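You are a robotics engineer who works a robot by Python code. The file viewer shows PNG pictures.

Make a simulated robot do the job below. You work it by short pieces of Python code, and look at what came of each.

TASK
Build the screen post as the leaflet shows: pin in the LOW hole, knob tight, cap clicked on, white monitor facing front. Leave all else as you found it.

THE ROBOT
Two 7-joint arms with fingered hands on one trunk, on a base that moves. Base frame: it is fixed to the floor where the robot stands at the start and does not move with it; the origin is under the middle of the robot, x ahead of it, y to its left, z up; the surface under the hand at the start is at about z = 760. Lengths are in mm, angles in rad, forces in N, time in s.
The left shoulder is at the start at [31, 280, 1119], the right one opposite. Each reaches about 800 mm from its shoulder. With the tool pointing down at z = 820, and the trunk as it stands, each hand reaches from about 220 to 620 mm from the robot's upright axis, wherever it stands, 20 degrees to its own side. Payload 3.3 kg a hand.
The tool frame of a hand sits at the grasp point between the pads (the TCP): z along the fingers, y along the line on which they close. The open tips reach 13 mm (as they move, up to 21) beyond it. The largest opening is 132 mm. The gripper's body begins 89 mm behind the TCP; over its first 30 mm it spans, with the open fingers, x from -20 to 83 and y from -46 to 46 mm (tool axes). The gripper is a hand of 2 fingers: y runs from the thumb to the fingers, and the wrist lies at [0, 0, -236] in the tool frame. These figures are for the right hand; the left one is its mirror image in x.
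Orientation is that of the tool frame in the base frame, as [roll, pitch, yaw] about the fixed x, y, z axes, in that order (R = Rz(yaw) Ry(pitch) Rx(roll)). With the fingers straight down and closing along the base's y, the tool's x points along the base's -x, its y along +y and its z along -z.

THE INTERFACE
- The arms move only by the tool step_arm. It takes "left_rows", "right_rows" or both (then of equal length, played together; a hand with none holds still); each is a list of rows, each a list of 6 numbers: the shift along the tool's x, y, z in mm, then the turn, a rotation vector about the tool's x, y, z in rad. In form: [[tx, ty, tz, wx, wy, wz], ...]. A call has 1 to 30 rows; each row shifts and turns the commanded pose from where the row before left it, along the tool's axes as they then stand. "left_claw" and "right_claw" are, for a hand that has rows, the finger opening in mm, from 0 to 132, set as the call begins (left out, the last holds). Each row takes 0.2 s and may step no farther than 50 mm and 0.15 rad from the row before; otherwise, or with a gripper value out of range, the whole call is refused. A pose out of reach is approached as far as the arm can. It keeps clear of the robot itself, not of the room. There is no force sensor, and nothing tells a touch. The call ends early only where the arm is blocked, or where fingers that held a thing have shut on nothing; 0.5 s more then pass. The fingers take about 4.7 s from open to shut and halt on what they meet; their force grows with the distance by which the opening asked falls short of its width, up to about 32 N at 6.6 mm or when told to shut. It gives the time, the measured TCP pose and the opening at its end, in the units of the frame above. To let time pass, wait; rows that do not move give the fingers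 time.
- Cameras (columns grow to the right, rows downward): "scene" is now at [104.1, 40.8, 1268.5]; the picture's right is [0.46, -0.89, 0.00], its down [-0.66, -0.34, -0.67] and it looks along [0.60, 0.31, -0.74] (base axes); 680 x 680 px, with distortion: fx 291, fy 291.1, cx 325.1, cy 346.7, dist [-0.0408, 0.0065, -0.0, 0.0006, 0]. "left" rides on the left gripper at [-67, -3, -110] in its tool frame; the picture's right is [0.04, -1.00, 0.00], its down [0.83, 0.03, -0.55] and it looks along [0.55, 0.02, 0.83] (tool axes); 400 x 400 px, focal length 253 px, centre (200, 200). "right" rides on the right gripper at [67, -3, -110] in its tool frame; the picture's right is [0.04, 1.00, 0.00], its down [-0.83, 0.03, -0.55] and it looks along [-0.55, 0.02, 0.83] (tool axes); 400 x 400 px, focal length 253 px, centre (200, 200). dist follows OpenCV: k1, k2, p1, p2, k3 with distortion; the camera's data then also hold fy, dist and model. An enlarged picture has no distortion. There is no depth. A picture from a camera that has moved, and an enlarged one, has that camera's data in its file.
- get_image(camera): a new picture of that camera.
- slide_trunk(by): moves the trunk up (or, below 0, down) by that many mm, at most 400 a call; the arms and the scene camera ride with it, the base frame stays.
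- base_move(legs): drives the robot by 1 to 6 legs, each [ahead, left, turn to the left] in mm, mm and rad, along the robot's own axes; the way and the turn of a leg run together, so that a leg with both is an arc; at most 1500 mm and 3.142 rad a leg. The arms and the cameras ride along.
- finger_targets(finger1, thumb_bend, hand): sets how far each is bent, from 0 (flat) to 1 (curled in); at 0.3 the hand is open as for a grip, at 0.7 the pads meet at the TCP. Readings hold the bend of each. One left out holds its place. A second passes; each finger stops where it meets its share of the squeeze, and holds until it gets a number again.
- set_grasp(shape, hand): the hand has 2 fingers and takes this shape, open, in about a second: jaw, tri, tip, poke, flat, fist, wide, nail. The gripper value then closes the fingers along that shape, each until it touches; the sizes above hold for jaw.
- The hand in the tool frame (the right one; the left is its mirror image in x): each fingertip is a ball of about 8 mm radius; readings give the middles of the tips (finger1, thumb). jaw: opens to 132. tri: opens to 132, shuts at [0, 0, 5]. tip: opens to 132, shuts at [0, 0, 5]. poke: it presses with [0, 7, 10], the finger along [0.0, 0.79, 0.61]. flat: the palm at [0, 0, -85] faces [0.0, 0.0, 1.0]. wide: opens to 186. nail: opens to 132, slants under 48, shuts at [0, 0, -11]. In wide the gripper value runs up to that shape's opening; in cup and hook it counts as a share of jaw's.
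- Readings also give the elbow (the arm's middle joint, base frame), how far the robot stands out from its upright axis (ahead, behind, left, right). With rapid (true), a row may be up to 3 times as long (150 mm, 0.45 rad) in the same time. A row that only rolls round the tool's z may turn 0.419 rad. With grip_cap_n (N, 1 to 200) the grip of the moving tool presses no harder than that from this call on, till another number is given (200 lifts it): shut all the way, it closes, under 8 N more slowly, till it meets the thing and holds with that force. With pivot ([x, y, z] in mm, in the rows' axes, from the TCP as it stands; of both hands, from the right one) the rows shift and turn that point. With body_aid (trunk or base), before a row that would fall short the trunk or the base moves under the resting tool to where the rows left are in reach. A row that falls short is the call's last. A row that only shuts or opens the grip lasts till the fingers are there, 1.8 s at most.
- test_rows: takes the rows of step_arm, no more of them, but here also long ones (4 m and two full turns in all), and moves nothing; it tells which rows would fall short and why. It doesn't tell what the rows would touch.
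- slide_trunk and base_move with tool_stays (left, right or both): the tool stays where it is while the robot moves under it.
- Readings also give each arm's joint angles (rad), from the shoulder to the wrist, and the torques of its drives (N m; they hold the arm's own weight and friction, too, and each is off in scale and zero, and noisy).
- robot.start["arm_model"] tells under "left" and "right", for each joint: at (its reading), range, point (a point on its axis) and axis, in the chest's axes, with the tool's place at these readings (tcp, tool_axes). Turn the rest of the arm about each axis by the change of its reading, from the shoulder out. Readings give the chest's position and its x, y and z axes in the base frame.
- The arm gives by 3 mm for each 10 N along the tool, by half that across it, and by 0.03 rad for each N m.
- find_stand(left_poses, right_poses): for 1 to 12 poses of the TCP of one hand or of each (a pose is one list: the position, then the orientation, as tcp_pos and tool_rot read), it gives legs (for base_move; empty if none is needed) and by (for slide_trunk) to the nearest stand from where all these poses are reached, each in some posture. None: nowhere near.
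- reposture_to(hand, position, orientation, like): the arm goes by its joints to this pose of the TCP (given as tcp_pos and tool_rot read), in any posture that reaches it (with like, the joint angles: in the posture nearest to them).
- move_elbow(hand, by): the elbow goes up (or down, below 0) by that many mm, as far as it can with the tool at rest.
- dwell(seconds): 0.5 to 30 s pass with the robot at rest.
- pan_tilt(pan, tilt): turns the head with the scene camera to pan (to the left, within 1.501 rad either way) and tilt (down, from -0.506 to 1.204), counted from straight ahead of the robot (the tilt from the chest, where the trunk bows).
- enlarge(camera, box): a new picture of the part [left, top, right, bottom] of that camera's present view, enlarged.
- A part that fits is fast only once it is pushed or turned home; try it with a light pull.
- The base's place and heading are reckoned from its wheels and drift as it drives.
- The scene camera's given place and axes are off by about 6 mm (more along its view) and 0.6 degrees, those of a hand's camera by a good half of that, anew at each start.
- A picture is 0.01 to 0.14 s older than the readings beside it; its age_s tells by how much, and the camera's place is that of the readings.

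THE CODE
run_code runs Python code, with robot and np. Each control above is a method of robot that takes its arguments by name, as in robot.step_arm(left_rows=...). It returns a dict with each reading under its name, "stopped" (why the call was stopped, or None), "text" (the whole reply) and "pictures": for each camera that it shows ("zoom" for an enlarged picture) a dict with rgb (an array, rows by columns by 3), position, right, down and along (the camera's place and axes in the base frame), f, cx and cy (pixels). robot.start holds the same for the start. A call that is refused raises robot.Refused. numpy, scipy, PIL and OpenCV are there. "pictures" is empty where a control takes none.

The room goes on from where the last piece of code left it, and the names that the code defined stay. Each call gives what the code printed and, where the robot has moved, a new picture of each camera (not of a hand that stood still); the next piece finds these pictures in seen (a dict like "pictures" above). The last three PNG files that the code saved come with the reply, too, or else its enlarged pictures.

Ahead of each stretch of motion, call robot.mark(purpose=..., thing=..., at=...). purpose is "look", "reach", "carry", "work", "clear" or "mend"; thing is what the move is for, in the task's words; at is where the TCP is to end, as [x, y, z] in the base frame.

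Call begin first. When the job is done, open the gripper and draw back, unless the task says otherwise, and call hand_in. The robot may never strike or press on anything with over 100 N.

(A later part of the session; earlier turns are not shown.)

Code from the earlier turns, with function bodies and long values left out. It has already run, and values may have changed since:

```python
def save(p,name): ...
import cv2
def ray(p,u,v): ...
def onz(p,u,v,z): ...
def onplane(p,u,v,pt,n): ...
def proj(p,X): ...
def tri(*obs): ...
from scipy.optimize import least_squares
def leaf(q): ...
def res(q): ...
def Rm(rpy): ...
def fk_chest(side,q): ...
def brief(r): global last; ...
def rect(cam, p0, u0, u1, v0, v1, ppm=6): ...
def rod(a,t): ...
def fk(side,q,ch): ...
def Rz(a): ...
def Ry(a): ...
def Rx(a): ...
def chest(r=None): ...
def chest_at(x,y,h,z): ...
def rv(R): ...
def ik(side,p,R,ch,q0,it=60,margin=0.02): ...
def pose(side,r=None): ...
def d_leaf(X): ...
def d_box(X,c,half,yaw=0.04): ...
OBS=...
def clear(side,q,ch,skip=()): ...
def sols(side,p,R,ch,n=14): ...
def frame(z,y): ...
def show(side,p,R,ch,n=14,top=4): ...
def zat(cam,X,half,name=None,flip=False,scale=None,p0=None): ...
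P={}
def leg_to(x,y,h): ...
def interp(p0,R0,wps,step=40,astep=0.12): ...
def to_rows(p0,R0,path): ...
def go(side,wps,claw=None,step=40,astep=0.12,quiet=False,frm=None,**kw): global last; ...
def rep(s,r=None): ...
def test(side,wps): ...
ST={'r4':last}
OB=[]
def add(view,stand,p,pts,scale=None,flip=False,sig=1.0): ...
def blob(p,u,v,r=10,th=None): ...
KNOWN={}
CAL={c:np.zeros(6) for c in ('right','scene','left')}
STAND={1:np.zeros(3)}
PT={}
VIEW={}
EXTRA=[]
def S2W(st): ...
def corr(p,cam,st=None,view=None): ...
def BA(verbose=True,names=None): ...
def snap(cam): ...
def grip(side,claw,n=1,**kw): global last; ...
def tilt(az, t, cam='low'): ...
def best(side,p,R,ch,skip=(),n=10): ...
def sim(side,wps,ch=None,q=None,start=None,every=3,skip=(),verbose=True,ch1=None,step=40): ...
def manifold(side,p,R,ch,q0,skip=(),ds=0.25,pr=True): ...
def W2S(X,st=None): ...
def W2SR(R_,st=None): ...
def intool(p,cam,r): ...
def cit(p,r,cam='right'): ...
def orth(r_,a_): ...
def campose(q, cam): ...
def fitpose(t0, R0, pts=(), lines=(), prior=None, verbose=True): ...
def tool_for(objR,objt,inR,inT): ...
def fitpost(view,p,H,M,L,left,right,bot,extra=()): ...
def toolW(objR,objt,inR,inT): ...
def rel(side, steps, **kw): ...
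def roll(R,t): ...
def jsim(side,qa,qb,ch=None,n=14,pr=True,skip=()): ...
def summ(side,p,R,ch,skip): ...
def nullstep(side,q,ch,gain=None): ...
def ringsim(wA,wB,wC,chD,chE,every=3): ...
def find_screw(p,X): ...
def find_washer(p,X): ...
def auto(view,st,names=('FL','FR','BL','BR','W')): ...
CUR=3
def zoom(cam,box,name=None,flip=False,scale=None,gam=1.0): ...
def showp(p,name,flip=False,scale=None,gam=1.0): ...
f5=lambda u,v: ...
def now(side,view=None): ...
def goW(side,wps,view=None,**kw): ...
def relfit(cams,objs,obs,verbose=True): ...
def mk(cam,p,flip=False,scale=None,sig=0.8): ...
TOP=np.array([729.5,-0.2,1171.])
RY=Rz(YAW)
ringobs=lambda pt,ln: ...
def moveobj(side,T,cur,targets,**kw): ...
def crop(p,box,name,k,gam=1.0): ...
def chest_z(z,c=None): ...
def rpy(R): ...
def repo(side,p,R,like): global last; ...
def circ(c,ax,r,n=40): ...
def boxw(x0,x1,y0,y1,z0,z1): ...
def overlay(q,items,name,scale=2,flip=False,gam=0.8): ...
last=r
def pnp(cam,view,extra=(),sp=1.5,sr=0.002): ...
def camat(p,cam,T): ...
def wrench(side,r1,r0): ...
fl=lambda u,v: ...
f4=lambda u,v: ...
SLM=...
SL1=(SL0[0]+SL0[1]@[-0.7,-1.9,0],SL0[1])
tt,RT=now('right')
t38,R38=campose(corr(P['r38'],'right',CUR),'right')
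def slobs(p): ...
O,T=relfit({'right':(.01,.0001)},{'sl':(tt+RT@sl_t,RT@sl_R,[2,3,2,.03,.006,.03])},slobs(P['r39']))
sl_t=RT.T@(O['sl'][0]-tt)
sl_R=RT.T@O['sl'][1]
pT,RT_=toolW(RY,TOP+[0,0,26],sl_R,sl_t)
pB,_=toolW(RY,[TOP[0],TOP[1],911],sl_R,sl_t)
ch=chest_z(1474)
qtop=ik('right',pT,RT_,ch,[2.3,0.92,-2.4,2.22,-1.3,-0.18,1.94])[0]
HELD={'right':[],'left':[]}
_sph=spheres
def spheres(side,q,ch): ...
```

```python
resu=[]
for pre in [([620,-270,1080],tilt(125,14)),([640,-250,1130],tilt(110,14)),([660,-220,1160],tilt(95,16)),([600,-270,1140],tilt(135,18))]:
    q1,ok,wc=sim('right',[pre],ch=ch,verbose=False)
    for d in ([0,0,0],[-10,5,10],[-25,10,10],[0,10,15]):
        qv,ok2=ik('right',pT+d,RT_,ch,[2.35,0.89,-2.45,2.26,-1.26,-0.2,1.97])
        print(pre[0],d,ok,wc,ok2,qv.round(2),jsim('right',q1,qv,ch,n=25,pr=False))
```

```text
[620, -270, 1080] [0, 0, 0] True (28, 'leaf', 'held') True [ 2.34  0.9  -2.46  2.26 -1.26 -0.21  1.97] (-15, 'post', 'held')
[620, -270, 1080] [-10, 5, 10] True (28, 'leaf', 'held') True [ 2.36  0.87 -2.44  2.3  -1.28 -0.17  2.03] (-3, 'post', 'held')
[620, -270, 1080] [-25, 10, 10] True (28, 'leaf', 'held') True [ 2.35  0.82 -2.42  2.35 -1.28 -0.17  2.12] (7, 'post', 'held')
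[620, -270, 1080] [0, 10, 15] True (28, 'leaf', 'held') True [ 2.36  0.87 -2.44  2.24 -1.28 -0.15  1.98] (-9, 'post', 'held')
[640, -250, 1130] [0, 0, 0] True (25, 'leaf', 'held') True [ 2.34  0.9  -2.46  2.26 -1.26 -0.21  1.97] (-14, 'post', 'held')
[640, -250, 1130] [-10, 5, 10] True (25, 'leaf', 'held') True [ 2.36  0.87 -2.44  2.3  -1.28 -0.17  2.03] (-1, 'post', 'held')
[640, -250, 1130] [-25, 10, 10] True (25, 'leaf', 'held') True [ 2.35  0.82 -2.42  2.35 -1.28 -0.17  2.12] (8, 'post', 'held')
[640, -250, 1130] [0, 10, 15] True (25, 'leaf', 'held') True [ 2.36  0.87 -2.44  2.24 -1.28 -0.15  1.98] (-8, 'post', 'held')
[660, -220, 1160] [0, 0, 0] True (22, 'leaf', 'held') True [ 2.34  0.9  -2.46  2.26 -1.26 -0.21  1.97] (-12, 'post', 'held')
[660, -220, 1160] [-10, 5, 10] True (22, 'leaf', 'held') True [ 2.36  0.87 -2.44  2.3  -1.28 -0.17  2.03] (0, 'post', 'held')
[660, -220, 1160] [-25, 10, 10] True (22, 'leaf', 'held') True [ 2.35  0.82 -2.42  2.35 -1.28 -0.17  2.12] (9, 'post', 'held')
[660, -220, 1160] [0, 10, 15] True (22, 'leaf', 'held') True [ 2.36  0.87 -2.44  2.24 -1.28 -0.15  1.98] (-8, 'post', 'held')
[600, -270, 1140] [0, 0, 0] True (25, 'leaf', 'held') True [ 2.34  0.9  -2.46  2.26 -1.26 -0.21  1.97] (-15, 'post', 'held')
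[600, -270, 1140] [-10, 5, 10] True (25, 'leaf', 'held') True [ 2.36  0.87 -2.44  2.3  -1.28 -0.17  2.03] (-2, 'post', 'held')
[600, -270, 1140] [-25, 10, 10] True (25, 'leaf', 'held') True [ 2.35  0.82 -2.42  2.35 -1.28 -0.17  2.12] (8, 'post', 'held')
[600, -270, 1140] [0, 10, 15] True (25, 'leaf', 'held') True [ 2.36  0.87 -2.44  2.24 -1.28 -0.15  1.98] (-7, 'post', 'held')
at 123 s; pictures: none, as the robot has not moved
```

```python
w1=[([570,-300,990],tilt(150,20)),([660,-190,1090],tilt(75,14))]
q1,ok,wc=sim('right',w1,ch=ch,every=6)
for st in [(135,160,26),(140,150,18)]:
    chF=chest_at(st[0],st[1],np.radians(st[2]),1474); print(st)
    q2,ok,wc=sim('right',[],ch=ch,ch1=chF,q=q1,every=7)
    q3,ok,wc=sim('right',[([675,-105,1215],tilt(20,23)),(pT,RT_)],ch=chF,q=q2,every=3)
    q4,ok,wc=sim('right',[(pB,RT_)],ch=chF,q=q3,every=4,skip=('post',))
    H_=HELD['right'];HELD['right']=[]; FING=[0]
    KP={'cap pick':([590,180,778],tilt(-30,8),()),'cap top':([728,0,1200],tilt(1,8),()),'head pick':([675,-285,785],tilt(20,8),('head',)),'head on':([610,-3,1030],tilt(1,8),()),'washer':([714,157,775],tilt(20,0),()),'knob pick':([377,-300,782],tilt(0,0),()),'knob on':([634,-3,1025],tilt(0,0),())}
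    for n,(p,R,sk) in KP.items():
        print(f'  {n:10s}',' '.join(summ('right',p,R,chest_z(z,chF),sk) for z in (1170,1220,1280,1380,1475)))
    HELD['right']=H_; FING=[22]
```

```text
0 [ 547. -303.  960.] True [ 0.22  1.5  -1.42  1.38 -0.58  0.45 -2.11] elb [ 553. -332. 1427.] (41, 'leaf', 'held')
6 [ 603. -260. 1026.] True [ 0.29  1.74 -1.4   1.65 -0.4   0.4  -1.34] elb [ 544. -347. 1496.] (58, 'leaf', 'held')
12 [ 652. -200. 1081.] True [ 0.46  1.86 -1.29  1.9  -0.51  0.14 -0.52] elb [ 530. -355. 1527.] (97, 'rwall', 'upper')
13 [ 660. -190. 1090.] True [ 0.48  1.86 -1.24  1.94 -0.57  0.08 -0.37] elb [ 529. -355. 1527.] (95, 'post', 'held')
worst (34, 'leaf', 'held') n 14
(135, 160, 26)
0 [ 660. -190. 1090.] True [ 0.48  1.84 -1.22  1.92 -0.6   0.09 -0.39] elb [ 524. -355. 1523.] (95, 'post', 'held')
7 [ 660. -190. 1090.] True [ 0.51  1.67 -1.01  1.73 -0.86  0.14 -0.59] elb [ 484. -345. 1484.] (95, 'post', 'held')
14 [ 660. -190. 1090.] True [ 0.67  1.41 -0.87  1.42 -1.22  0.09 -0.9 ] elb [ 451. -312. 1431.] (95, 'post', 'held')
worst (95, 'post', 'held') n 15
0 [ 662. -181. 1104.] True [ 0.65  1.45 -0.84  1.53 -1.19  0.08 -0.72] elb [ 445. -318. 1440.] (86, 'post', 'held')
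3 [ 667. -152. 1146.] True [ 0.66  1.53 -0.78  1.78 -1.15 -0.01 -0.21] elb [ 434. -327. 1461.] (62, 'post', 'held')
6 [ 672. -124. 1187.] True [ 0.75  1.5  -0.7   1.97 -1.3  -0.16  0.3 ] elb [ 439. -323. 1460.] (45, 'post', 'held')
9 [ 678.  -71. 1219.] True [ 1.57  1.31 -1.44  2.1  -1.46 -0.27  0.97] elb [ 486. -284. 1478.] (20, 'post', 'held')
11 [ 683.   -2. 1227.] True [ 1.86  0.98 -1.8   2.06 -1.46 -0.28  1.49] elb [ 536. -206. 1520.] (12, 'post', 'held')
worst (9, 'post', 'held') n 12
0 [ 683.   -2. 1191.] True [ 1.81  0.97 -1.9   2.04 -1.35 -0.37  1.47] elb [ 538. -204. 1509.] (171, 'bwall', 'held')
4 [ 683.   -2. 1048.] True [ 1.46  0.89 -2.06  1.8  -0.88 -0.6   1.24] elb [ 547. -183. 1438.] (111, 'leaf', 'cam')
7 [683.  -2. 941.] True [ 1.18  0.74 -2.13  1.45 -0.52 -0.58  1.06] elb [ 541. -149. 1373.] (63, 'leaf', 'cam')
worst (63, 'leaf', 'cam') n 8
  cap pick     32.. 39/0.3   34.. 39/0.4  -48.. 39/0.4  -20.. 39/0.4       -      
  cap top          -             -        115..115/0.0  115..115/0.1  115..115/0.2
  head pick    74.. 98/0.4  102..102/0.0   56..102/0.7   79.. 86/0.4       -      
  head on      87.. 87/0.1       -         87.. 87/0.3   87.. 87/0.3   87.. 87/0.5
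  washer       45.. 82/0.3  -46.. 23/0.4       -             -             -      
  knob pick    34.. 34/0.2   34.. 34/0.4   34.. 34/0.5   34.. 34/0.9   34.. 34/1.0
  knob on      43.. 43/0.1   43.. 43/0.2   43.. 43/0.2   43.. 43/0.3   43.. 43/0.4
(140, 150, 18)
0 [ 660. -190. 1090.] True [ 0.48  1.82 -1.19  1.91 -0.62  0.09 -0.39] elb [ 523. -358. 1520.] (94, 'rwall', 'upper')
7 [ 660. -190. 1090.] True [ 0.6   1.49 -0.89  1.66 -1.09  0.06 -0.65] elb [ 475. -358. 1447.] (94, 'rwall', 'upper')
14 [ 660. -190. 1090.] True [ 0.98  1.12 -1.    1.24 -1.38 -0.04 -0.98] elb [ 447. -308. 1405.] (95, 'post', 'held')
worst (88, 'rwall', 'upper') n 15
0 [ 662. -181. 1104.] True [ 0.98  1.16 -1.    1.35 -1.36 -0.05 -0.79] elb [ 442. -316. 1410.] (86, 'post', 'held')
3 [ 667. -152. 1146.] True [ 1.03  1.22 -0.99  1.63 -1.34 -0.12 -0.26] elb [ 433. -327. 1425.] (62, 'post', 'held')
6 [ 672. -124. 1187.] True [ 1.17  1.21 -1.03  1.82 -1.42 -0.22  0.28] elb [ 442. -322. 1438.] (45, 'post', 'held')
9 [ 678.  -71. 1219.] True [ 1.56  1.04 -1.42  1.93 -1.46 -0.29  0.93] elb [ 481. -282. 1476.] (20, 'post', 'held')
11 [ 683.   -2. 1227.] True [ 1.75  0.74 -1.68  1.86 -1.46 -0.29  1.39] elb [ 519. -204. 1513.] (12, 'post', 'held')
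worst (9, 'post', 'held') n 12
0 [ 683.   -2. 1191.] True [ 1.7   0.73 -1.77  1.85 -1.35 -0.35  1.38] elb [ 521. -203. 1500.] (171, 'bwall', 'held')
4 [ 683.   -2. 1048.] True [ 1.41  0.67 -1.94  1.62 -0.93 -0.55  1.17] elb [ 522. -186. 1424.] (111, 'leaf', 'cam')
7 [683.  -2. 941.] True [ 1.16  0.53 -2.03  1.27 -0.59 -0.51  0.97] elb [ 510. -154. 1358.] (63, 'leaf', 'cam')
worst (63, 'leaf', 'cam') n 8
  cap pick    -56..-40/0.1  -47..-34/0.2  -48.. 39/0.3       -             -      
  cap top          -             -        115..115/0.0  115..115/0.2  115..115/0.3
  head pick   100..101/0.1   54..102/0.5   52..102/0.6       -             -      
  head on          -         87.. 87/0.3   87.. 87/0.3   87.. 87/0.4   87.. 87/0.4
  washer           -             -             -             -             -      
  knob pick    34.. 34/0.2   34.. 34/0.3   34.. 34/0.5   34.. 34/0.9   34.. 34/1.0
  knob on      43.. 43/0.2   43.. 43/0.2   43.. 43/0.2   43.. 43/0.4   43.. 43/0.2
at 123 s; pictures: none, as the robot has not moved
```

```python
robot.mark(purpose="carry", thing="arm with sleeve", at=[684,-1,942])
r=robot.slide_trunk(by=64); last=r; rep('right')
w1=[([585,-302,985],tilt(150,20)),([660,-190,1100],tilt(70,16))]
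q1,ok,wc=sim('right',w1,verbose=False); print(ok,wc)
if ok:
    go('right',w1,astep=0.13)
    L=leg_to(130,160,np.radians(26)); print(L)
    r=robot.base_move(legs=[L],tool_stays='right'); brief(r)
    CUR=4; STAND[4]=STAND[3].copy(); P['s40']=zat('scene',[730,40,800],57,'a.png')
```

```text
right t 125.4 [ 533.1 -302.9  918.2] [3.138, 0.422, -0.248] err [-0.1 -0.1 38.2] [ 0.002 -0.    -0.001] w 22.4 elb [551.3, -324.1, 1383.6] 
   q [0.159, 1.44, -1.344, 1.337, -0.641, 0.429, -2.231] tq [1.35, 15.15, 1.91, -1.28, -0.59, 0.45, -0.14] chest [122.2, 43.2, 1444.7] (50, 'leaf', 'held')
True (46, 'leaf', 'held')
right t 128.7 [ 661.  -190.6 1099.7] [-3.136, 0.281, -1.92] err [ 1.  -0.6 -0.3] [-0.    -0.006 -0.002] w 22.4 elb [509.8, -357.8, 1532.2] 
   q [0.478, 1.99, -1.227, 2.025, -0.511, 0.129, -0.258] tq [2.68, 12.79, 5.46, -1.04, 0.64, 0.07, -0.11] chest [122.1, 42.8, 1445.5] (91, 'rwall', 'upper')
[71.87276455941476, 91.63911405098338, -0.34321439448147434]
stopped: None t 132.1
left [3.6, 776.7, 1269.2] [-3.14, -0.003, -2.679] w 131.8 elb [153.5, 637.8, 1580.6] 
   q [2.073, 0.38, 1.353, 1.824, 1.464, 0.452, -2.281] tq [9.76, -3.94, -4.26, -1.35, 0.03, -0.05, 0.03]
right [660.5, -186.3, 1100.1] [3.139, 0.283, -1.919] w 22.2 elb [434.0, -317.6, 1414.0] 
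   q [0.545, 1.443, -0.6, 1.47, -1.307, 0.099, -0.798] tq [7.4, 12.11, 7.18, 0.27, 0.35, 0.19, -0.06]
base [122.3, 158.7, 0.461] chest [124.8, 160.4, 1445.2] [0.8953, 0.4454, -0.0029] trunk [-727.0, 33.0] out [371.0, 312.0, 688.0, 647.0]
at 132 s; pictures: scene, right, left, a.png
```

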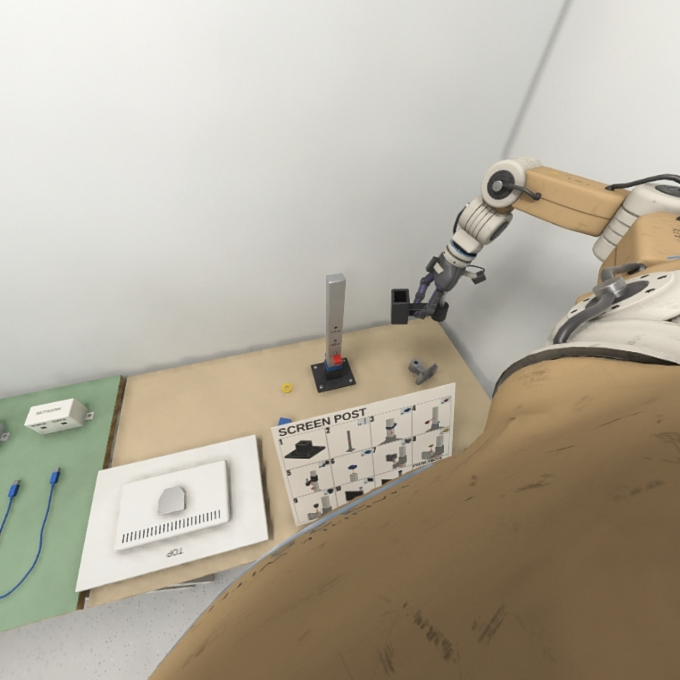

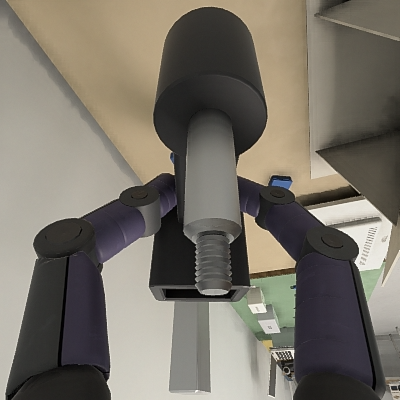

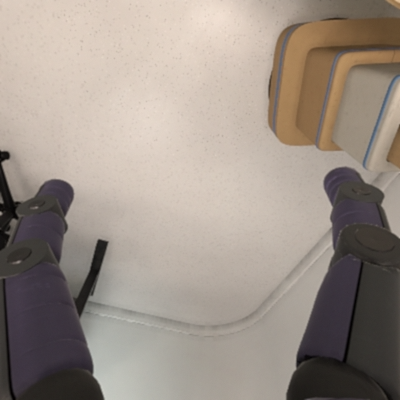

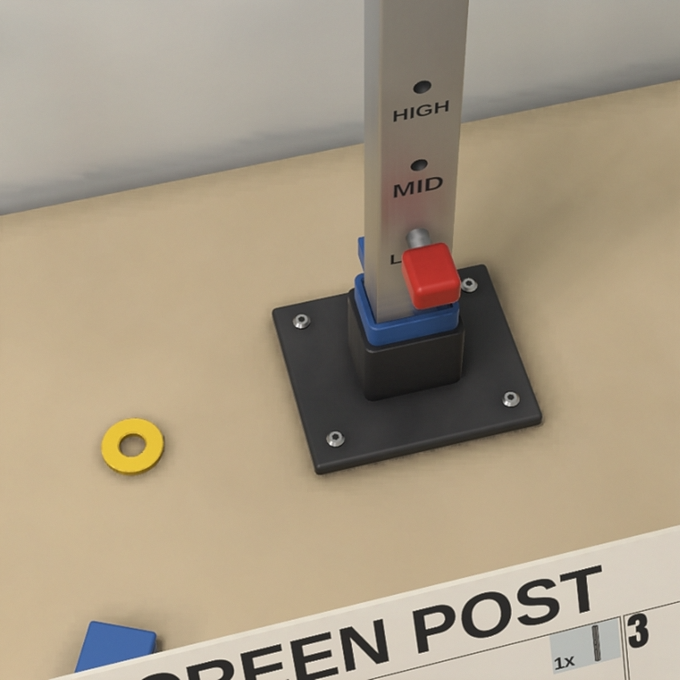

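```python
ST['r40']=last
add('s40',4,P['s40'],dict(BL=(301.5,319.5),BR=(469,283),FL=(335.5,437),FR=(511.5,397),W=(132.5,445)))
P['s40b']=zoom('scene',[350,280,464,394],'a.png',gam=0.7)
P['s40c']=crop(zoom('scene',[280,225,394,339]),[230,240,430,440],'b.png',4)
P['r40']=zoom('right',[145,310,235,400],'c.png',True,2,.8)
pT,RT_=toolW(RY,TOP+[0,0,24],sl_R,sl_t)
q3,ok,wc=sim('right',[([675,-105,1215],tilt(20,27)),(pT,RT_)],every=2)
test('right',[([675,-105,1215],tilt(20,27)),(pT,RT_),(pT-[0,0,20],RT_),(pB,RT_)])
```

```text
0 [ 662. -177. 1115.] True [ 0.51  1.5  -0.59  1.59 -1.24  0.1  -0.6 ] elb [ 429. -327. 1424.] (84, 'post', 'held')
2 [ 665. -157. 1143.] True [ 0.5   1.58 -0.56  1.78 -1.15  0.05 -0.22] elb [ 419. -334. 1445.] (67, 'post', 'held')
4 [ 669. -136. 1172.] True [ 0.54  1.59 -0.51  1.93 -1.2  -0.05  0.13] elb [ 418. -335. 1449.] (53, 'post', 'held')
6 [ 673. -115. 1201.] True [ 0.66  1.48 -0.42  2.04 -1.43 -0.19  0.49] elb [ 434. -324. 1429.] (43, 'post', 'held')
8 [ 678.  -71. 1218.] True [ 1.8   1.32 -1.59  2.11 -1.46 -0.24  0.99] elb [ 475. -288. 1466.] (21, 'post', 'held')
10 [ 683.   -2. 1225.] True [ 1.98  0.95 -1.86  2.01 -1.46 -0.2   1.47] elb [ 524. -205. 1513.] (10, 'post', 'held')
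worst (9, 'post', 'held') n 11
every row is in reach
right fingertips at the last pose, as now bent (base frame): [[684.0, 16.0, 937.0], [685.0, -20.0, 937.0]]
at 132 s; pictures: scene, a.png, b.png, c.png
```

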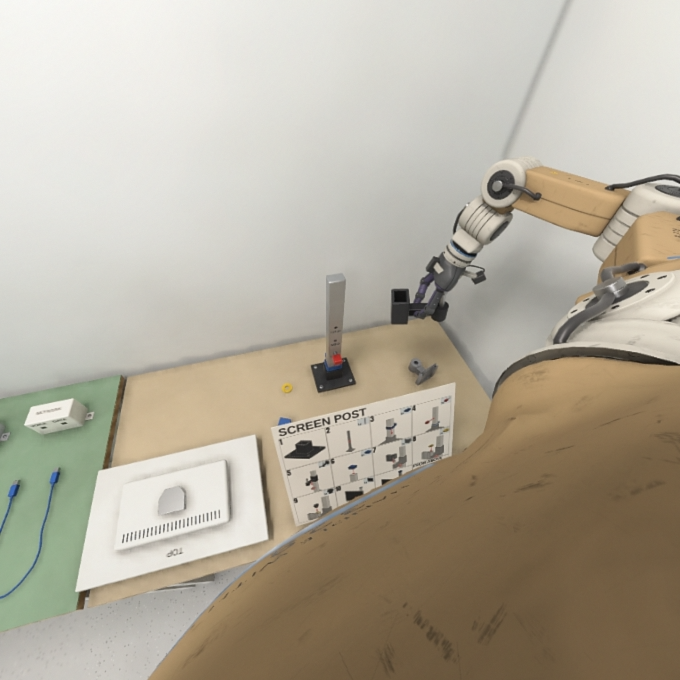

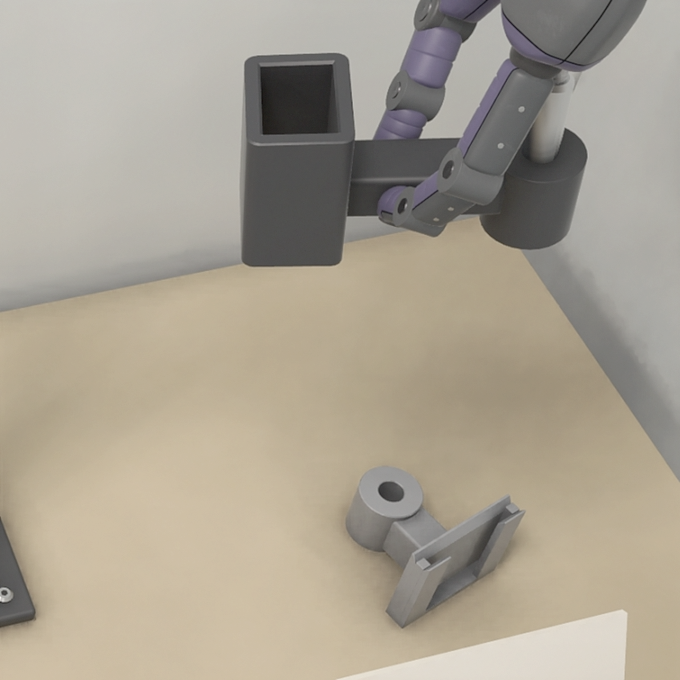

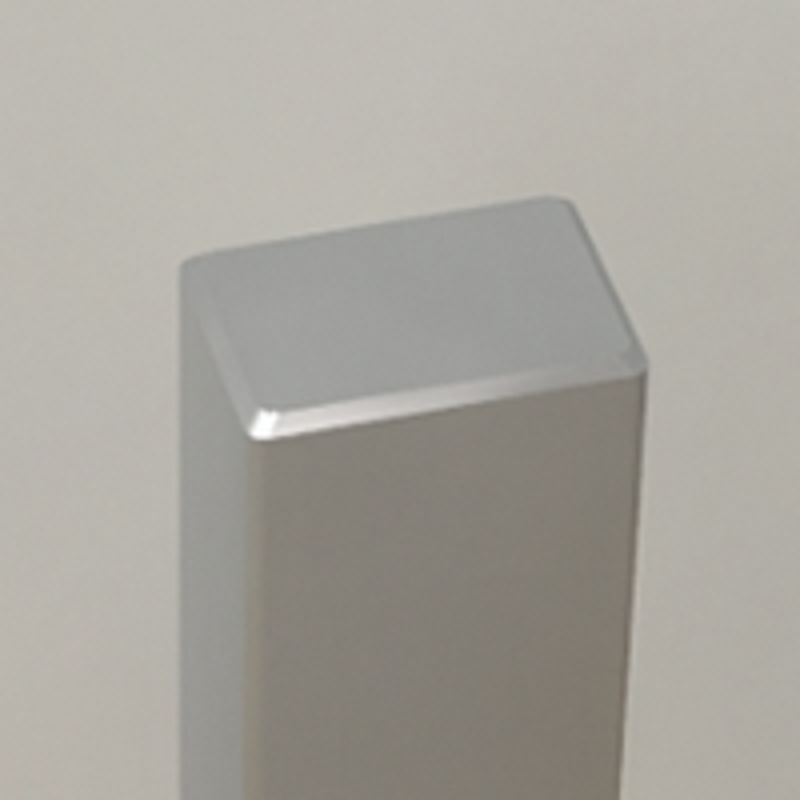

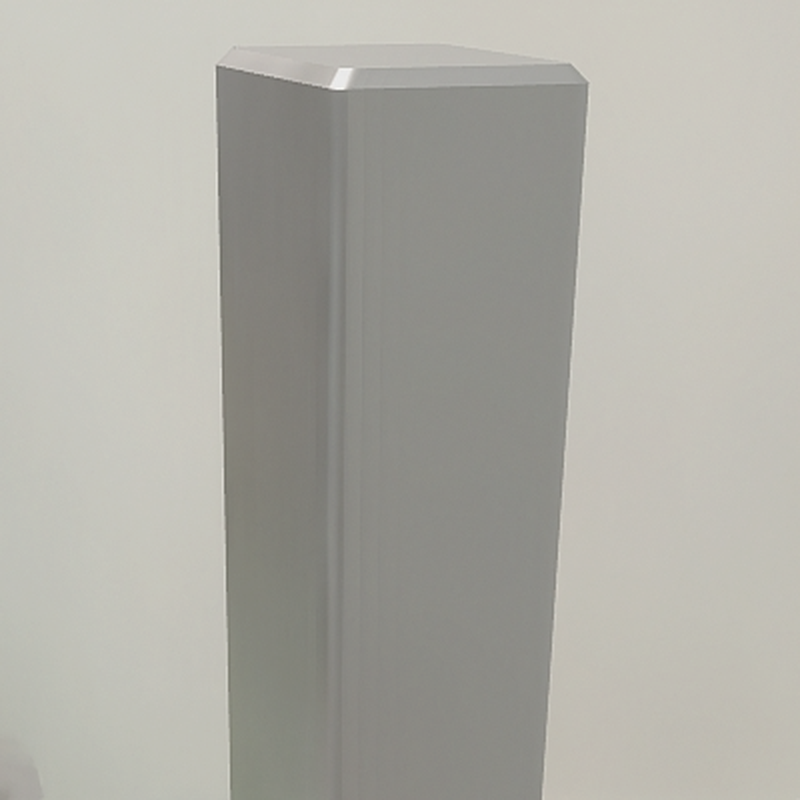

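```python
add('s40',4,P['s40b'],dict(hub=(391,491.5),TR=(626,610)))
add('s40',4,P['s40c'],dict(top2=(413,303)),scale=4); add('r40',4,P['r40'],dict(top2=(402,55)),flip=True)
def BA(verbose=True,names=None):
    from scipy.sparse import lil_matrix
    views=sorted({o[0] for o in OB}); sts=sorted({o[2] for o in OB}-{1}); pts=sorted({o[4] for o in OB})
    for n in pts:
        if n not in PT:
            ob=[(corr(o[3],o[1],o[2]),o[5],o[6]) for o in OB if o[4]==n]
            PT[n]=KNOWN[n][1].copy() if n in KNOWN else (tri(*ob)[0] if len(ob)>1 else onz(*ob[0],780))
    cams=list(CAL)
    x0=np.concatenate([CAL[c] for c in cams]+[STAND.get(s,np.zeros(3)) for s in sts]+[VIEW.get(v,np.zeros(6)) for v in views]+[PT[n] for n in pts])
    SC={'right':[2.5,2.5,3,.005,.005,.005],'left':[2.5,2.5,3,.005,.005,.005],'scene':[4,4,7,.008,.008,.008]}; SV=np.array([.8,.8,.8,.002,.002,.002]); SS=np.array([12,12,.02])
    def un(x):
        i=0
        for c in cams: CAL[c]=x[i:i+6];i+=6
        for s in sts: STAND[s]=x[i:i+3];i+=3
        for v in views: VIEW[v]=x[i:i+6];i+=6
        for n in pts: PT[n]=x[i:i+3];i+=3
    groups={}
    for k,o in enumerate(OB): groups.setdefault(id(o[3]),[]).append(k)
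    cache={}
    def f(x):
        un(x); r=np.zeros((len(OB),2))
        for g,ks in groups.items():
            o=OB[ks[0]]; X=np.array([PT[OB[k][4]] for k in ks]); key=(CAL[o[1]].tobytes(),STAND[o[2]].tobytes(),VIEW[o[0]].tobytes(),X.tobytes())
            if (g,key) not in cache:
                q=corr(o[3],o[1],o[2],o[0]); cache[g,key]=(proj(q,X)-np.array([OB[k][5:7] for k in ks]))/np.array([OB[k][7] for k in ks])[:,None]
            r[ks]=cache[g,key]
        out=[r.ravel()]+[CAL[c]/SC[c] for c in cams]+[STAND[s]/SS for s in sts]+[VIEW[v]/SV for v in views]
        for n,(st,X,sg) in KNOWN.items():
            if n in PT:
                R,t=S2W(st); out.append((PT[n]-(R@X+t))/sg)
        for e in EXTRA: out.append(np.atleast_1d(e()))
        return np.concatenate(out)
    xs=np.concatenate([SC[c] for c in cams]+[SS]*len(sts)+[SV]*len(views)+[np.ones(3)]*len(pts))
    s=least_squares(f,x0,x_scale=xs,loss='soft_l1',f_scale=2,max_nfev=12); r=f(s.x)
    cov=np.linalg.pinv(s.jac.T@s.jac*np.outer(xs,xs)); sd=np.sqrt(np.diag(cov))*xs
    if verbose:
        for c in cams: print(c,CAL[c].round(4))
        print({k:v.round(4) for k,v in STAND.items()})
        for i,n in enumerate(pts):
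            if names is None or n in names: j=len(s.x)-3*len(pts)+3*i; print(n,PT[n].round(1),sd[j:j+3].round(1))
        e=r[:2*len(OB)].reshape(-1,2); print('rms',np.sqrt((e**2).mean()).round(2),[(o[0],o[4],x.round(1)) for o,x in zip(OB,e) if np.abs(x).max()>2.5])
BA(names=['top2','top','FL','hub','W','hL'])
tt,RT=now('right','r40'); sp,sl=mk('scene',P['s40b'])
obs=sp('sl',[14.9,21.1,69.7],(261,135))+sp('sl',[-14.9,21.1,69.7],(339,133))+sp('sl',[14.9,-21.1,69.7],(259,63))+sp('sl',[-14.9,-21.1,69.7],(334,61))+sl('sl',[-9,26.5,0],[9,26.5,0],(260,266),(325,265))
q=corr(P['s40b'],'scene',4,'s40'); overlay(q,[((tt+RT@sl_t,RT@sl_R),SLM),((tt,RT),[circ(np.array(f),RT.T@q['along'],8) for f in last['right_fingertips']])],'a.png',scale=1.3)
```

```text
right [-0.48  -1.768 -0.906  0.002  0.003  0.007]
scene [-0.689 -2.188  1.448  0.001  0.003  0.008]
left [-0.  0.  0.  0. -0. -0.]
{1: array([0., 0., 0.]), 0: array([ 0.204, -8.342, -0.015]), 2: array([ 0.854, -2.136, -0.003]), 3: array([ 1.206, -1.131, -0.002]), 4: array([ 1.065, -1.334, -0.005])}
FL [688.6  48.8 773.3] [0.5 0.5 0.6]
W [714.7 157.2 764.9] [0.6 0.6 0.7]
hL [715.4  -0.7 905.2] [0.6 0.6 0.7]
hub [ 691.2 -277.7  796.1] [1.  0.7 0.8]
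top [ 729.9    0.3 1169.6] [1.5 0.8 1.5]
top2 [ 730.2    0.3 1169.5] [1.4 1.1 1. ]
rms 0.41 [('s10', 'kBR', array([-1.1, -2.5]))]
at 132 s; pictures: a.png
```

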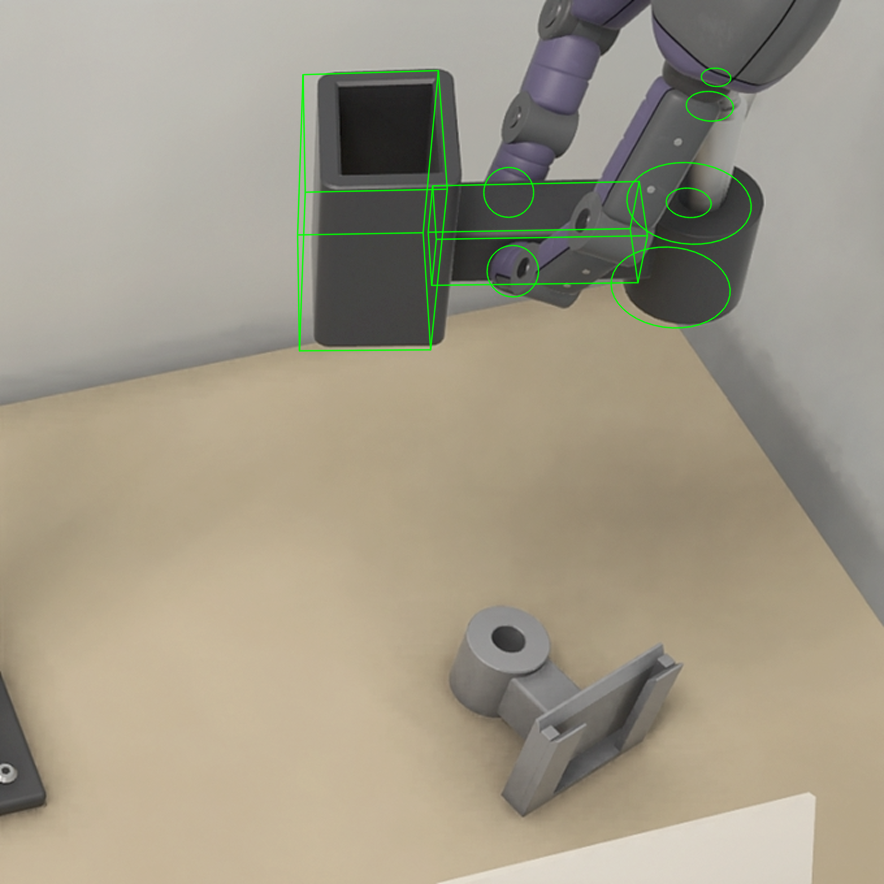

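```python
p=zoom('right',[100,120,300,320]); print('image shift',cv2.phaseCorrelate(P['r39']['rgb'][30:200,110:290].mean(2),p['rgb'][30:200,110:290].mean(2)),cv2.phaseCorrelate(P['r39']['rgb'][200:370,110:290].mean(2),p['rgb'][200:370,110:290].mean(2)))
def slobs(p):
    pt,ln=mk('right',p,flip=True,sig=1.2)
    return pt('sl',[15.1,21.1,69.7],(267,78))+pt('sl',[15.1,-21.1,69.7],(545,80))+pt('sl',[-15.1,21.1,69.7],(238,123),s=3)+pt('sl',[-15.1,-21.1,69.7],(560,126),s=3)+pt('sl',[-96,0,88],(334,116),s=3)+pt('sl',[-96,0,73],(341,361),s=8)
O,T=relfit({'right':(.8,.002),'scene':(.8,.001)},{'sl':(tt+RT@sl_t,RT@sl_R,[5,5,5,.02,.02,.03])},slobs(p)+obs)
tt,RT=T['right']; sl_t=RT.T@(O['sl'][0]-tt); sl_R=RT.T@O['sl'][1]; print(O['sl'][1].T@(tt-O['sl'][0]),rv(tilt(0,24)@sl_R))
TOP=np.array([730.1,0.2,1170.]); pT,RT_=toolW(RY,TOP+[0,0,20],sl_R,sl_t)
w=[([678,-105,1218],tilt(20,28)),(pT+[0,-30,5],tilt(6,27)),(pT,RT_,15)]
q3,ok,wc=sim('right',w,every=4)
if ok:
    goW('right',w,view='r40',astep=0.11); ST['r41']=last
    P['s41']=zat('scene',W2S(TOP+[-20,0,30]),57); q=corr(P['s41'],'scene',4); tt,RT=now('right')
    POSTM=boxw(-14,14,-20,20,-100,-2)+[boxw(-12,12,-18,18,0,0)[0]]
    P['s41c']=crop(P['s41'],[170,150,570,550],'b.png',2,.7); overlay(corr(P['s41c'],'scene',4),[((tt+RT@sl_t,RT@sl_R),SLM),((TOP,RY),POSTM)],'a.png')
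```

```text
image shift ((-1.047580193398872, 0.24870313324812798), 0.5446024889880662) ((-4.724812130631548, 1.7389605932061016), 0.6370954059274412)
big res [] rms 0.61
 cam right [ 0.469 -0.003 -0.085 -0.    -0.    -0.001]
 cam scene [-0.45   0.099  0.044  0.     0.    -0.   ]
 obj sl [ 672.41 -151.59 1063.44] rot [-0.099  0.12   1.213] sd [0.865 0.982 0.778 0.004 0.005 0.004]
[-41.924  -0.939  28.733] [-0.012  0.012 -0.003]
0 [ 662. -177. 1115.] True [ 0.51  1.5  -0.59  1.59 -1.23  0.1  -0.6 ] elb [ 428. -327. 1425.] (84, 'post', 'held')
4 [ 671. -136. 1174.] True [ 0.54  1.6  -0.52  1.94 -1.17 -0.05  0.13] elb [ 417. -336. 1452.] (53, 'post', 'held')
8 [ 681.  -81. 1220.] True [ 1.67  1.37 -1.44  2.11 -1.46 -0.26  0.91] elb [ 466. -298. 1456.] (30, 'post', 'held')
12 [ 688.  -12. 1220.] True [ 2.    0.99 -1.92  2.02 -1.41 -0.22  1.41] elb [ 519. -216. 1512.] (6, 'post', 'held')
13 [ 688.   -2. 1219.] True [ 2.03  0.94 -1.97  2.   -1.38 -0.2   1.46] elb [ 523. -203. 1520.] (4, 'post', 'held')
worst (4, 'post', 'held') n 14
right t 136.0 [ 687.3   -0.1 1220.8] err [-0.9  1.6  2.1] [-0.004  0.001  0.   ] w 22.2 elb [518.6, -203.3, 1515.6] 
   q [2.012, 0.956, -1.922, 2.014, -1.419, -0.195, 1.457] tq [11.54, -3.32, 7.19, -1.6, 0.15, -0.5, -0.15] chest z 1444.2 (6, 'post', 'held')
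at 136 s; pictures: scene, right, b.png, a.png
```

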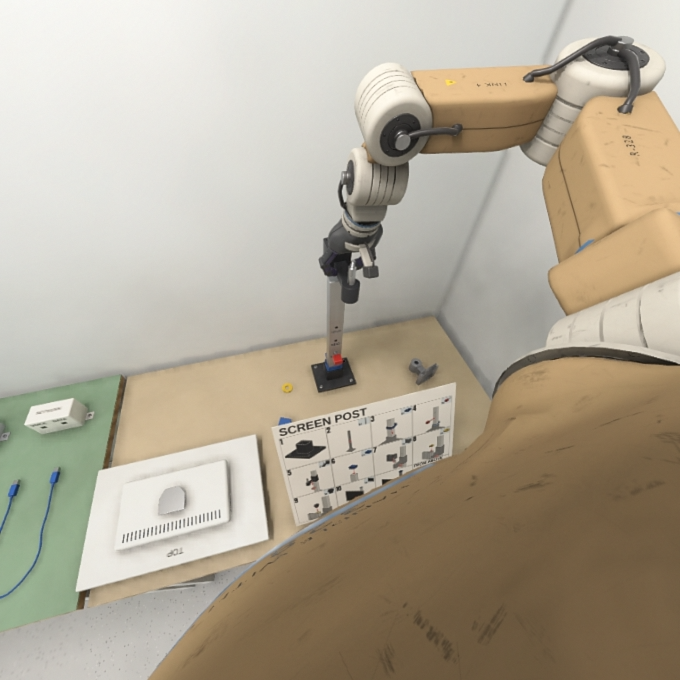

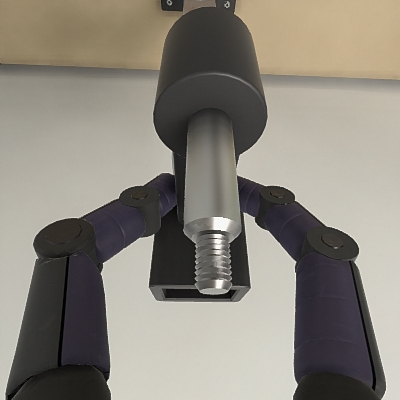

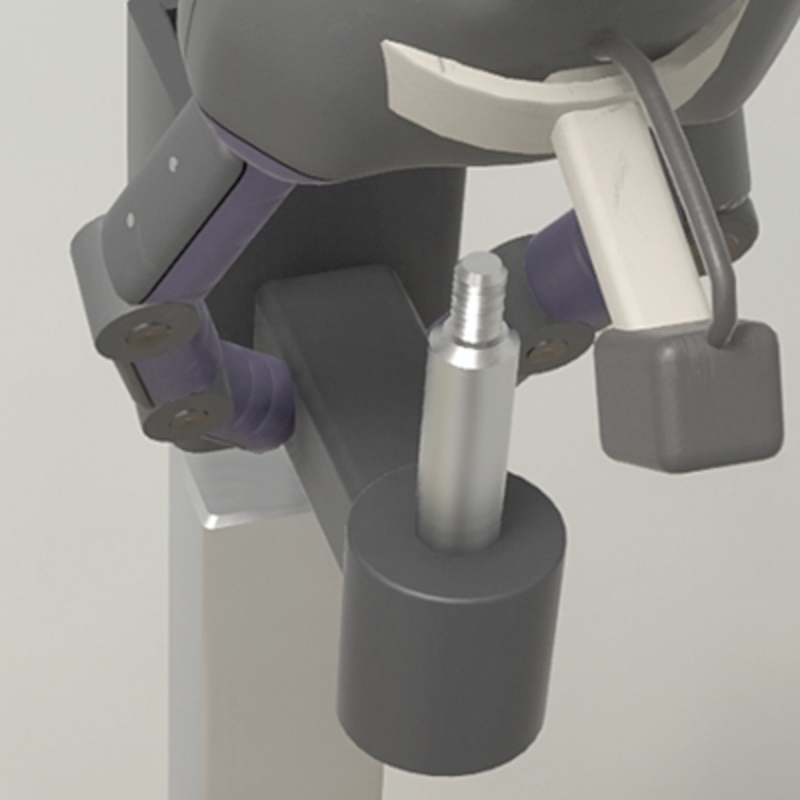

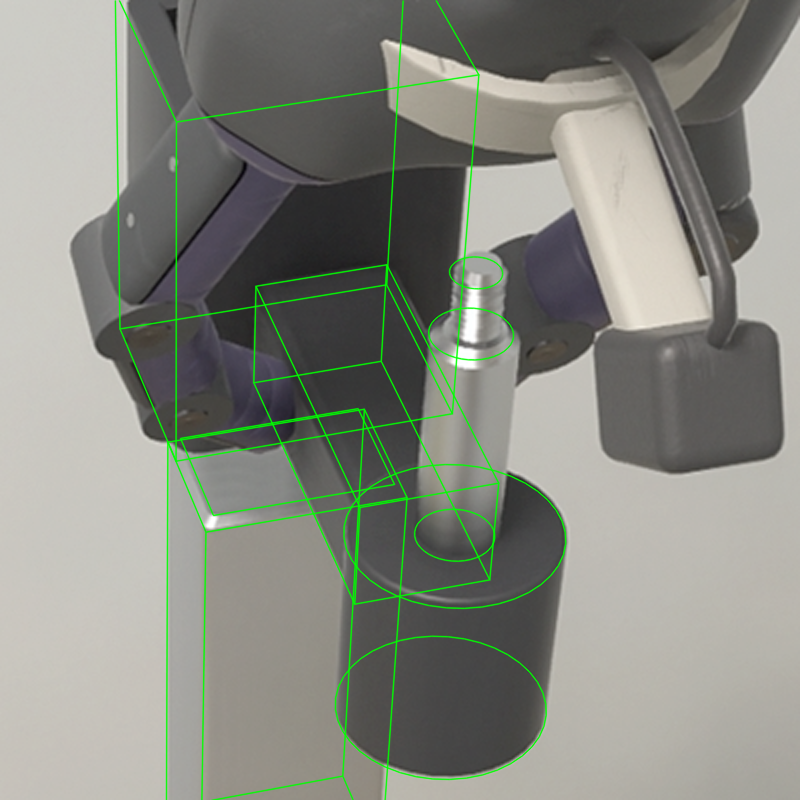

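```python
T={'right':(tt,RT)}; cur=(tt+RT@sl_t+[0.2,-0.4,0],RT@sl_R); print(cur[0]-TOP,rv(cur[1]@RY.T))
moveobj('right',T,cur,[(TOP+[0,0,4],RY,7),(TOP+[0,0,-9],RY,2.6)])
print(wrench('right',last,ST['r41']))
def look_sl(X):
    p=zat('scene',W2S(X),57); tt,RT=now('right'); pc=crop(p,[170,150,570,550],'a.png',2,.7); overlay(corr(pc,'scene',CUR),[((tt+RT@sl_t,RT@sl_R),SLM),((TOP,RY),POSTM)],'a.png'); print('sleeve',tt+RT@sl_t-TOP,rv(RT@sl_R@RY.T))
    p=zoom('right',[100,120,300,320],'b.png',True,2,.5); return p
look_sl(TOP+[-20,0,10]);
```

```text
[-0.74   1.083 22.003] [-0.004  0.001  0.   ]
right t 138.5 [ 687.9   -2.2 1187.6] move err [-0.2 -0.9 -2.2] [ 0.    -0.004  0.001] w 21.5 elb [519.3, -201.3, 1516.5] 
   q [2.035, 0.942, -2.101, 2.019, -1.258, -0.258, 1.459] tq [12.13, -3.39, 6.77, -1.47, 0.11, -0.53, -0.13] (-24, 'post', 'held')
[ 0.  -0.2  0.1]
sleeve [ -0.239  -0.434 -10.985] [ 0.    -0.004  0.001]
at 139 s; pictures: scene, right, a.png, b.png
```

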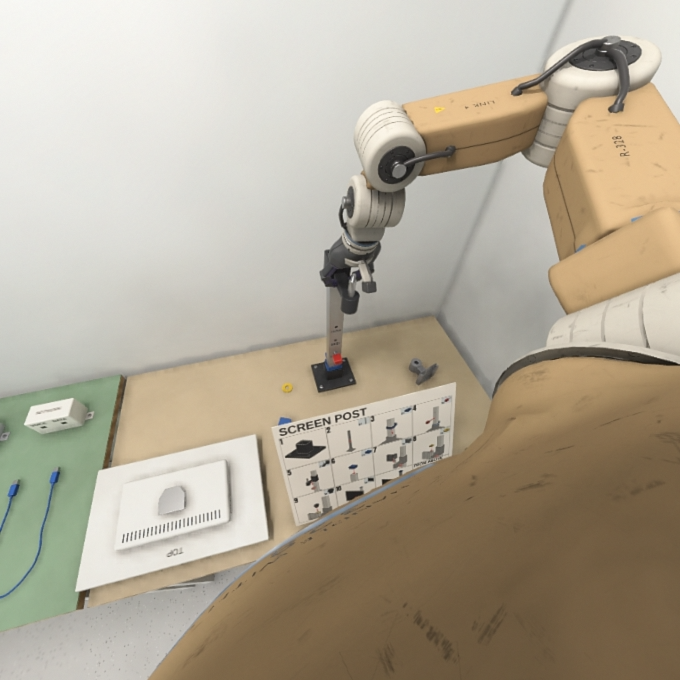

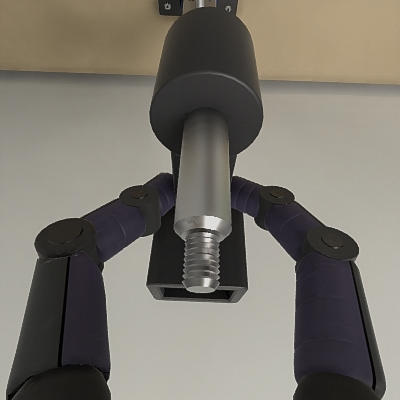

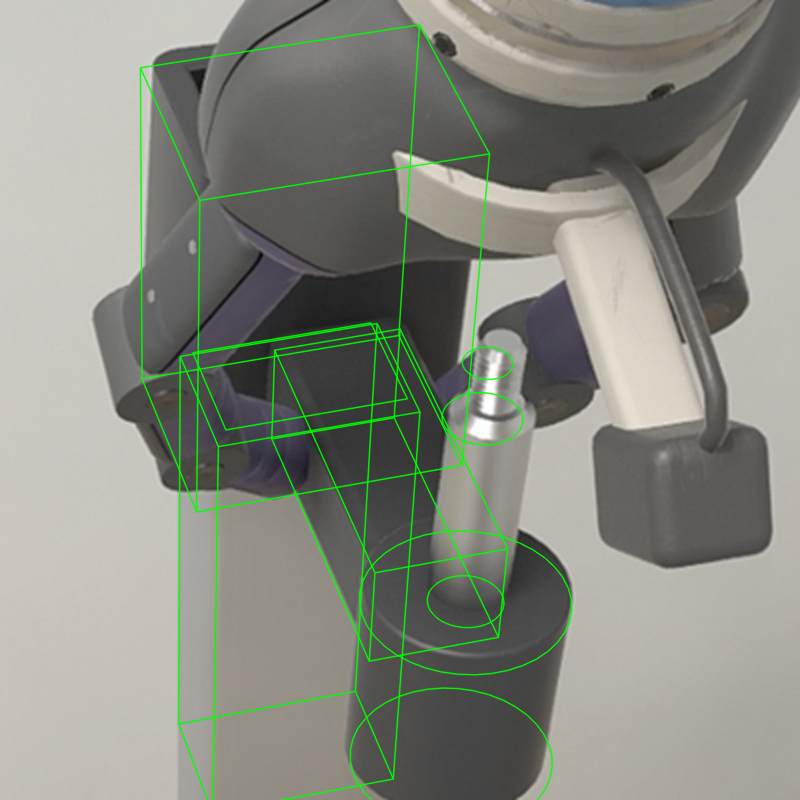

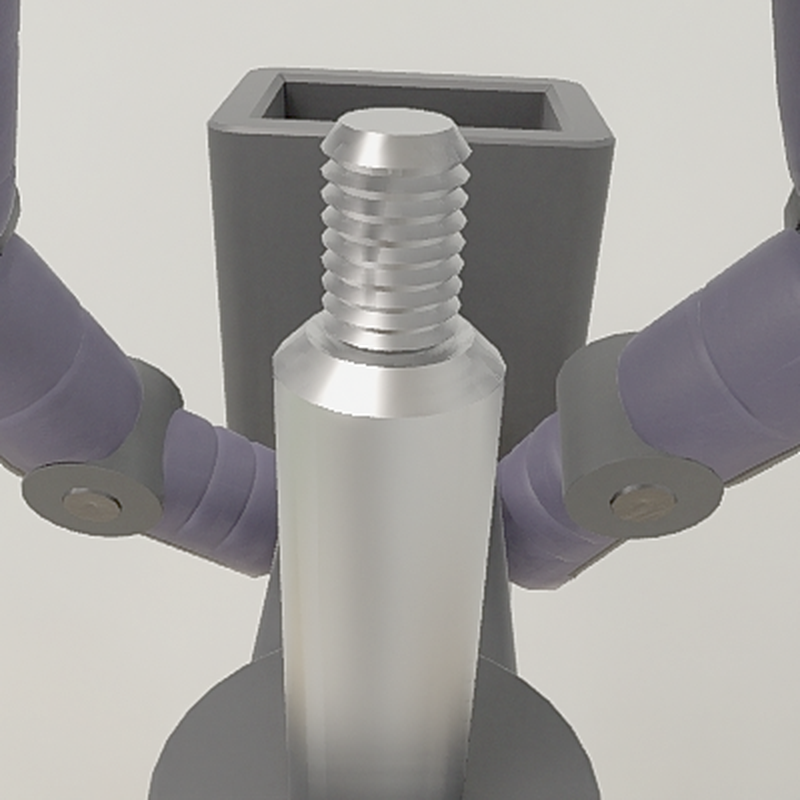

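```python
print(last['right_fingertips'],last['right_bend'],ST['r41']['right_fingertips'],pose('right')[0],pose('right',ST['r41'])[0])
ST['r42']=last
p=zoom('right',[100,120,300,320]); pt,ln=mk('right',p,flip=True,sig=1.2)
obs=pt('sl',[15.1,21.1,69.7],(277,74))+pt('sl',[15.1,-21.1,69.7],(554,85))+pt('sl',[-15.1,21.1,69.7],(251,120),s=3)+pt('sl',[-15.1,-21.1,69.7],(572,132),s=3)+pt('sl',[-96,0,88],(398,122),s=2)+pt('sl',[-96,0,73],(389,367),s=4)
tt,RT=now('right')
O,T=relfit({'right':(.01,.0001)},{'sl':(tt+RT@sl_t,RT@sl_R,[.5,5,1,.1,.02,.05])},obs)
print(O['sl'][0]-TOP,rv(O['sl'][1]@RY.T))
ps=zat('scene',W2S(TOP+[-20,0,10]),57); crop(ps,[170,150,570,550],'a.png',2,.5);
```

```text
[[0.5, 18.2, 4.6], [0.6, -16.9, 4.0]] [0.64, 0.64] [[-0.8, 18.9, 4.4], [0.6, -16.9, 4.0]] [ 689.    -1.  1189.2] [ 686.3    0.6 1221.5]
big res [] rms 0.65
 cam right [-0. -0.  0. -0.  0. -0.]
 obj sl [ 729.91    0.64 1158.95] rot [ 0.035 -0.004  0.037] sd [0.479 0.735 0.236 0.01  0.003 0.003]
[ -0.192   0.445 -11.047] [ 0.035 -0.004  0.013]
at 139 s; pictures: a.png
```

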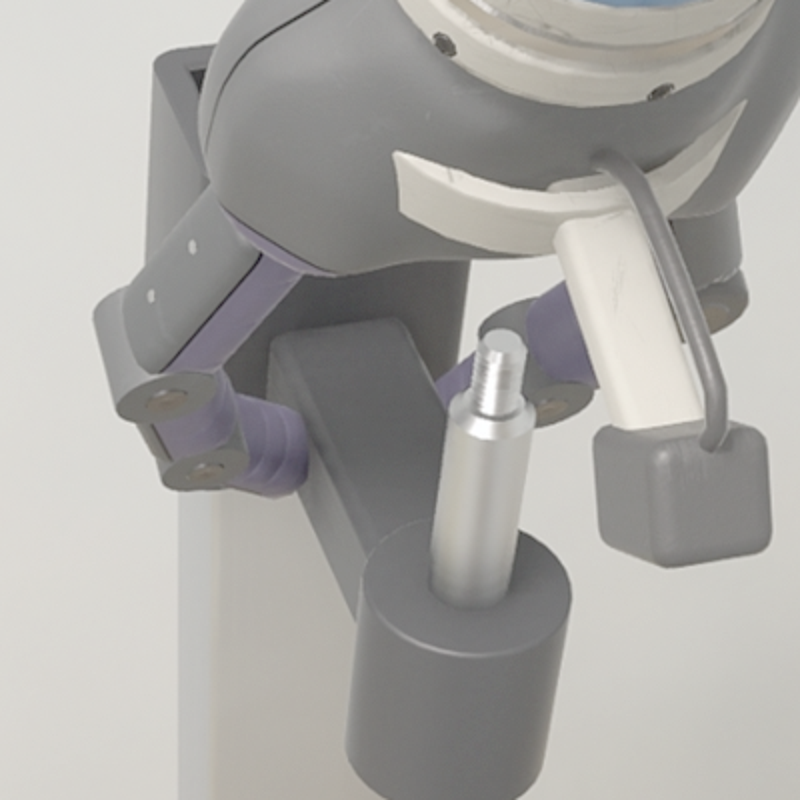

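```python
c0_=O['sl'][0]
moveobj('right',T,O['sl'],[(c0_+[0,0,-5],RY@Rz(0.006)@Rx(0.005),2.5,0.015),(c0_+[0,0,-32],RY@Rz(0.006)@Rx(0.005),4.5)])
print(wrench('right',last,ST['r41']),last['right_fingertips'])
look_sl(TOP+[-20,0,-20]);
```

```text
right t 140.6 [ 688.    -0.5 1157.3] move err [0.  0.5 1.5] [ 0.003  0.002 -0.005] w 21.5 elb [529.3, -190.7, 1503.7] 
   q [1.943, 0.899, -2.121, 1.983, -1.22, -0.321, 1.473] tq [12.35, -3.28, 6.8, -1.14, 0.13, -0.53, -0.06] (-45, 'post', 'held')
[-0.3 -0.1  0.8] [[0.5, 18.2, 4.6], [0.6, -16.9, 4.0]]
sleeve [ -0.284  -0.055 -41.526] [-0.027  0.003 -0.011]
at 141 s; pictures: scene, right, a.png, b.png
```

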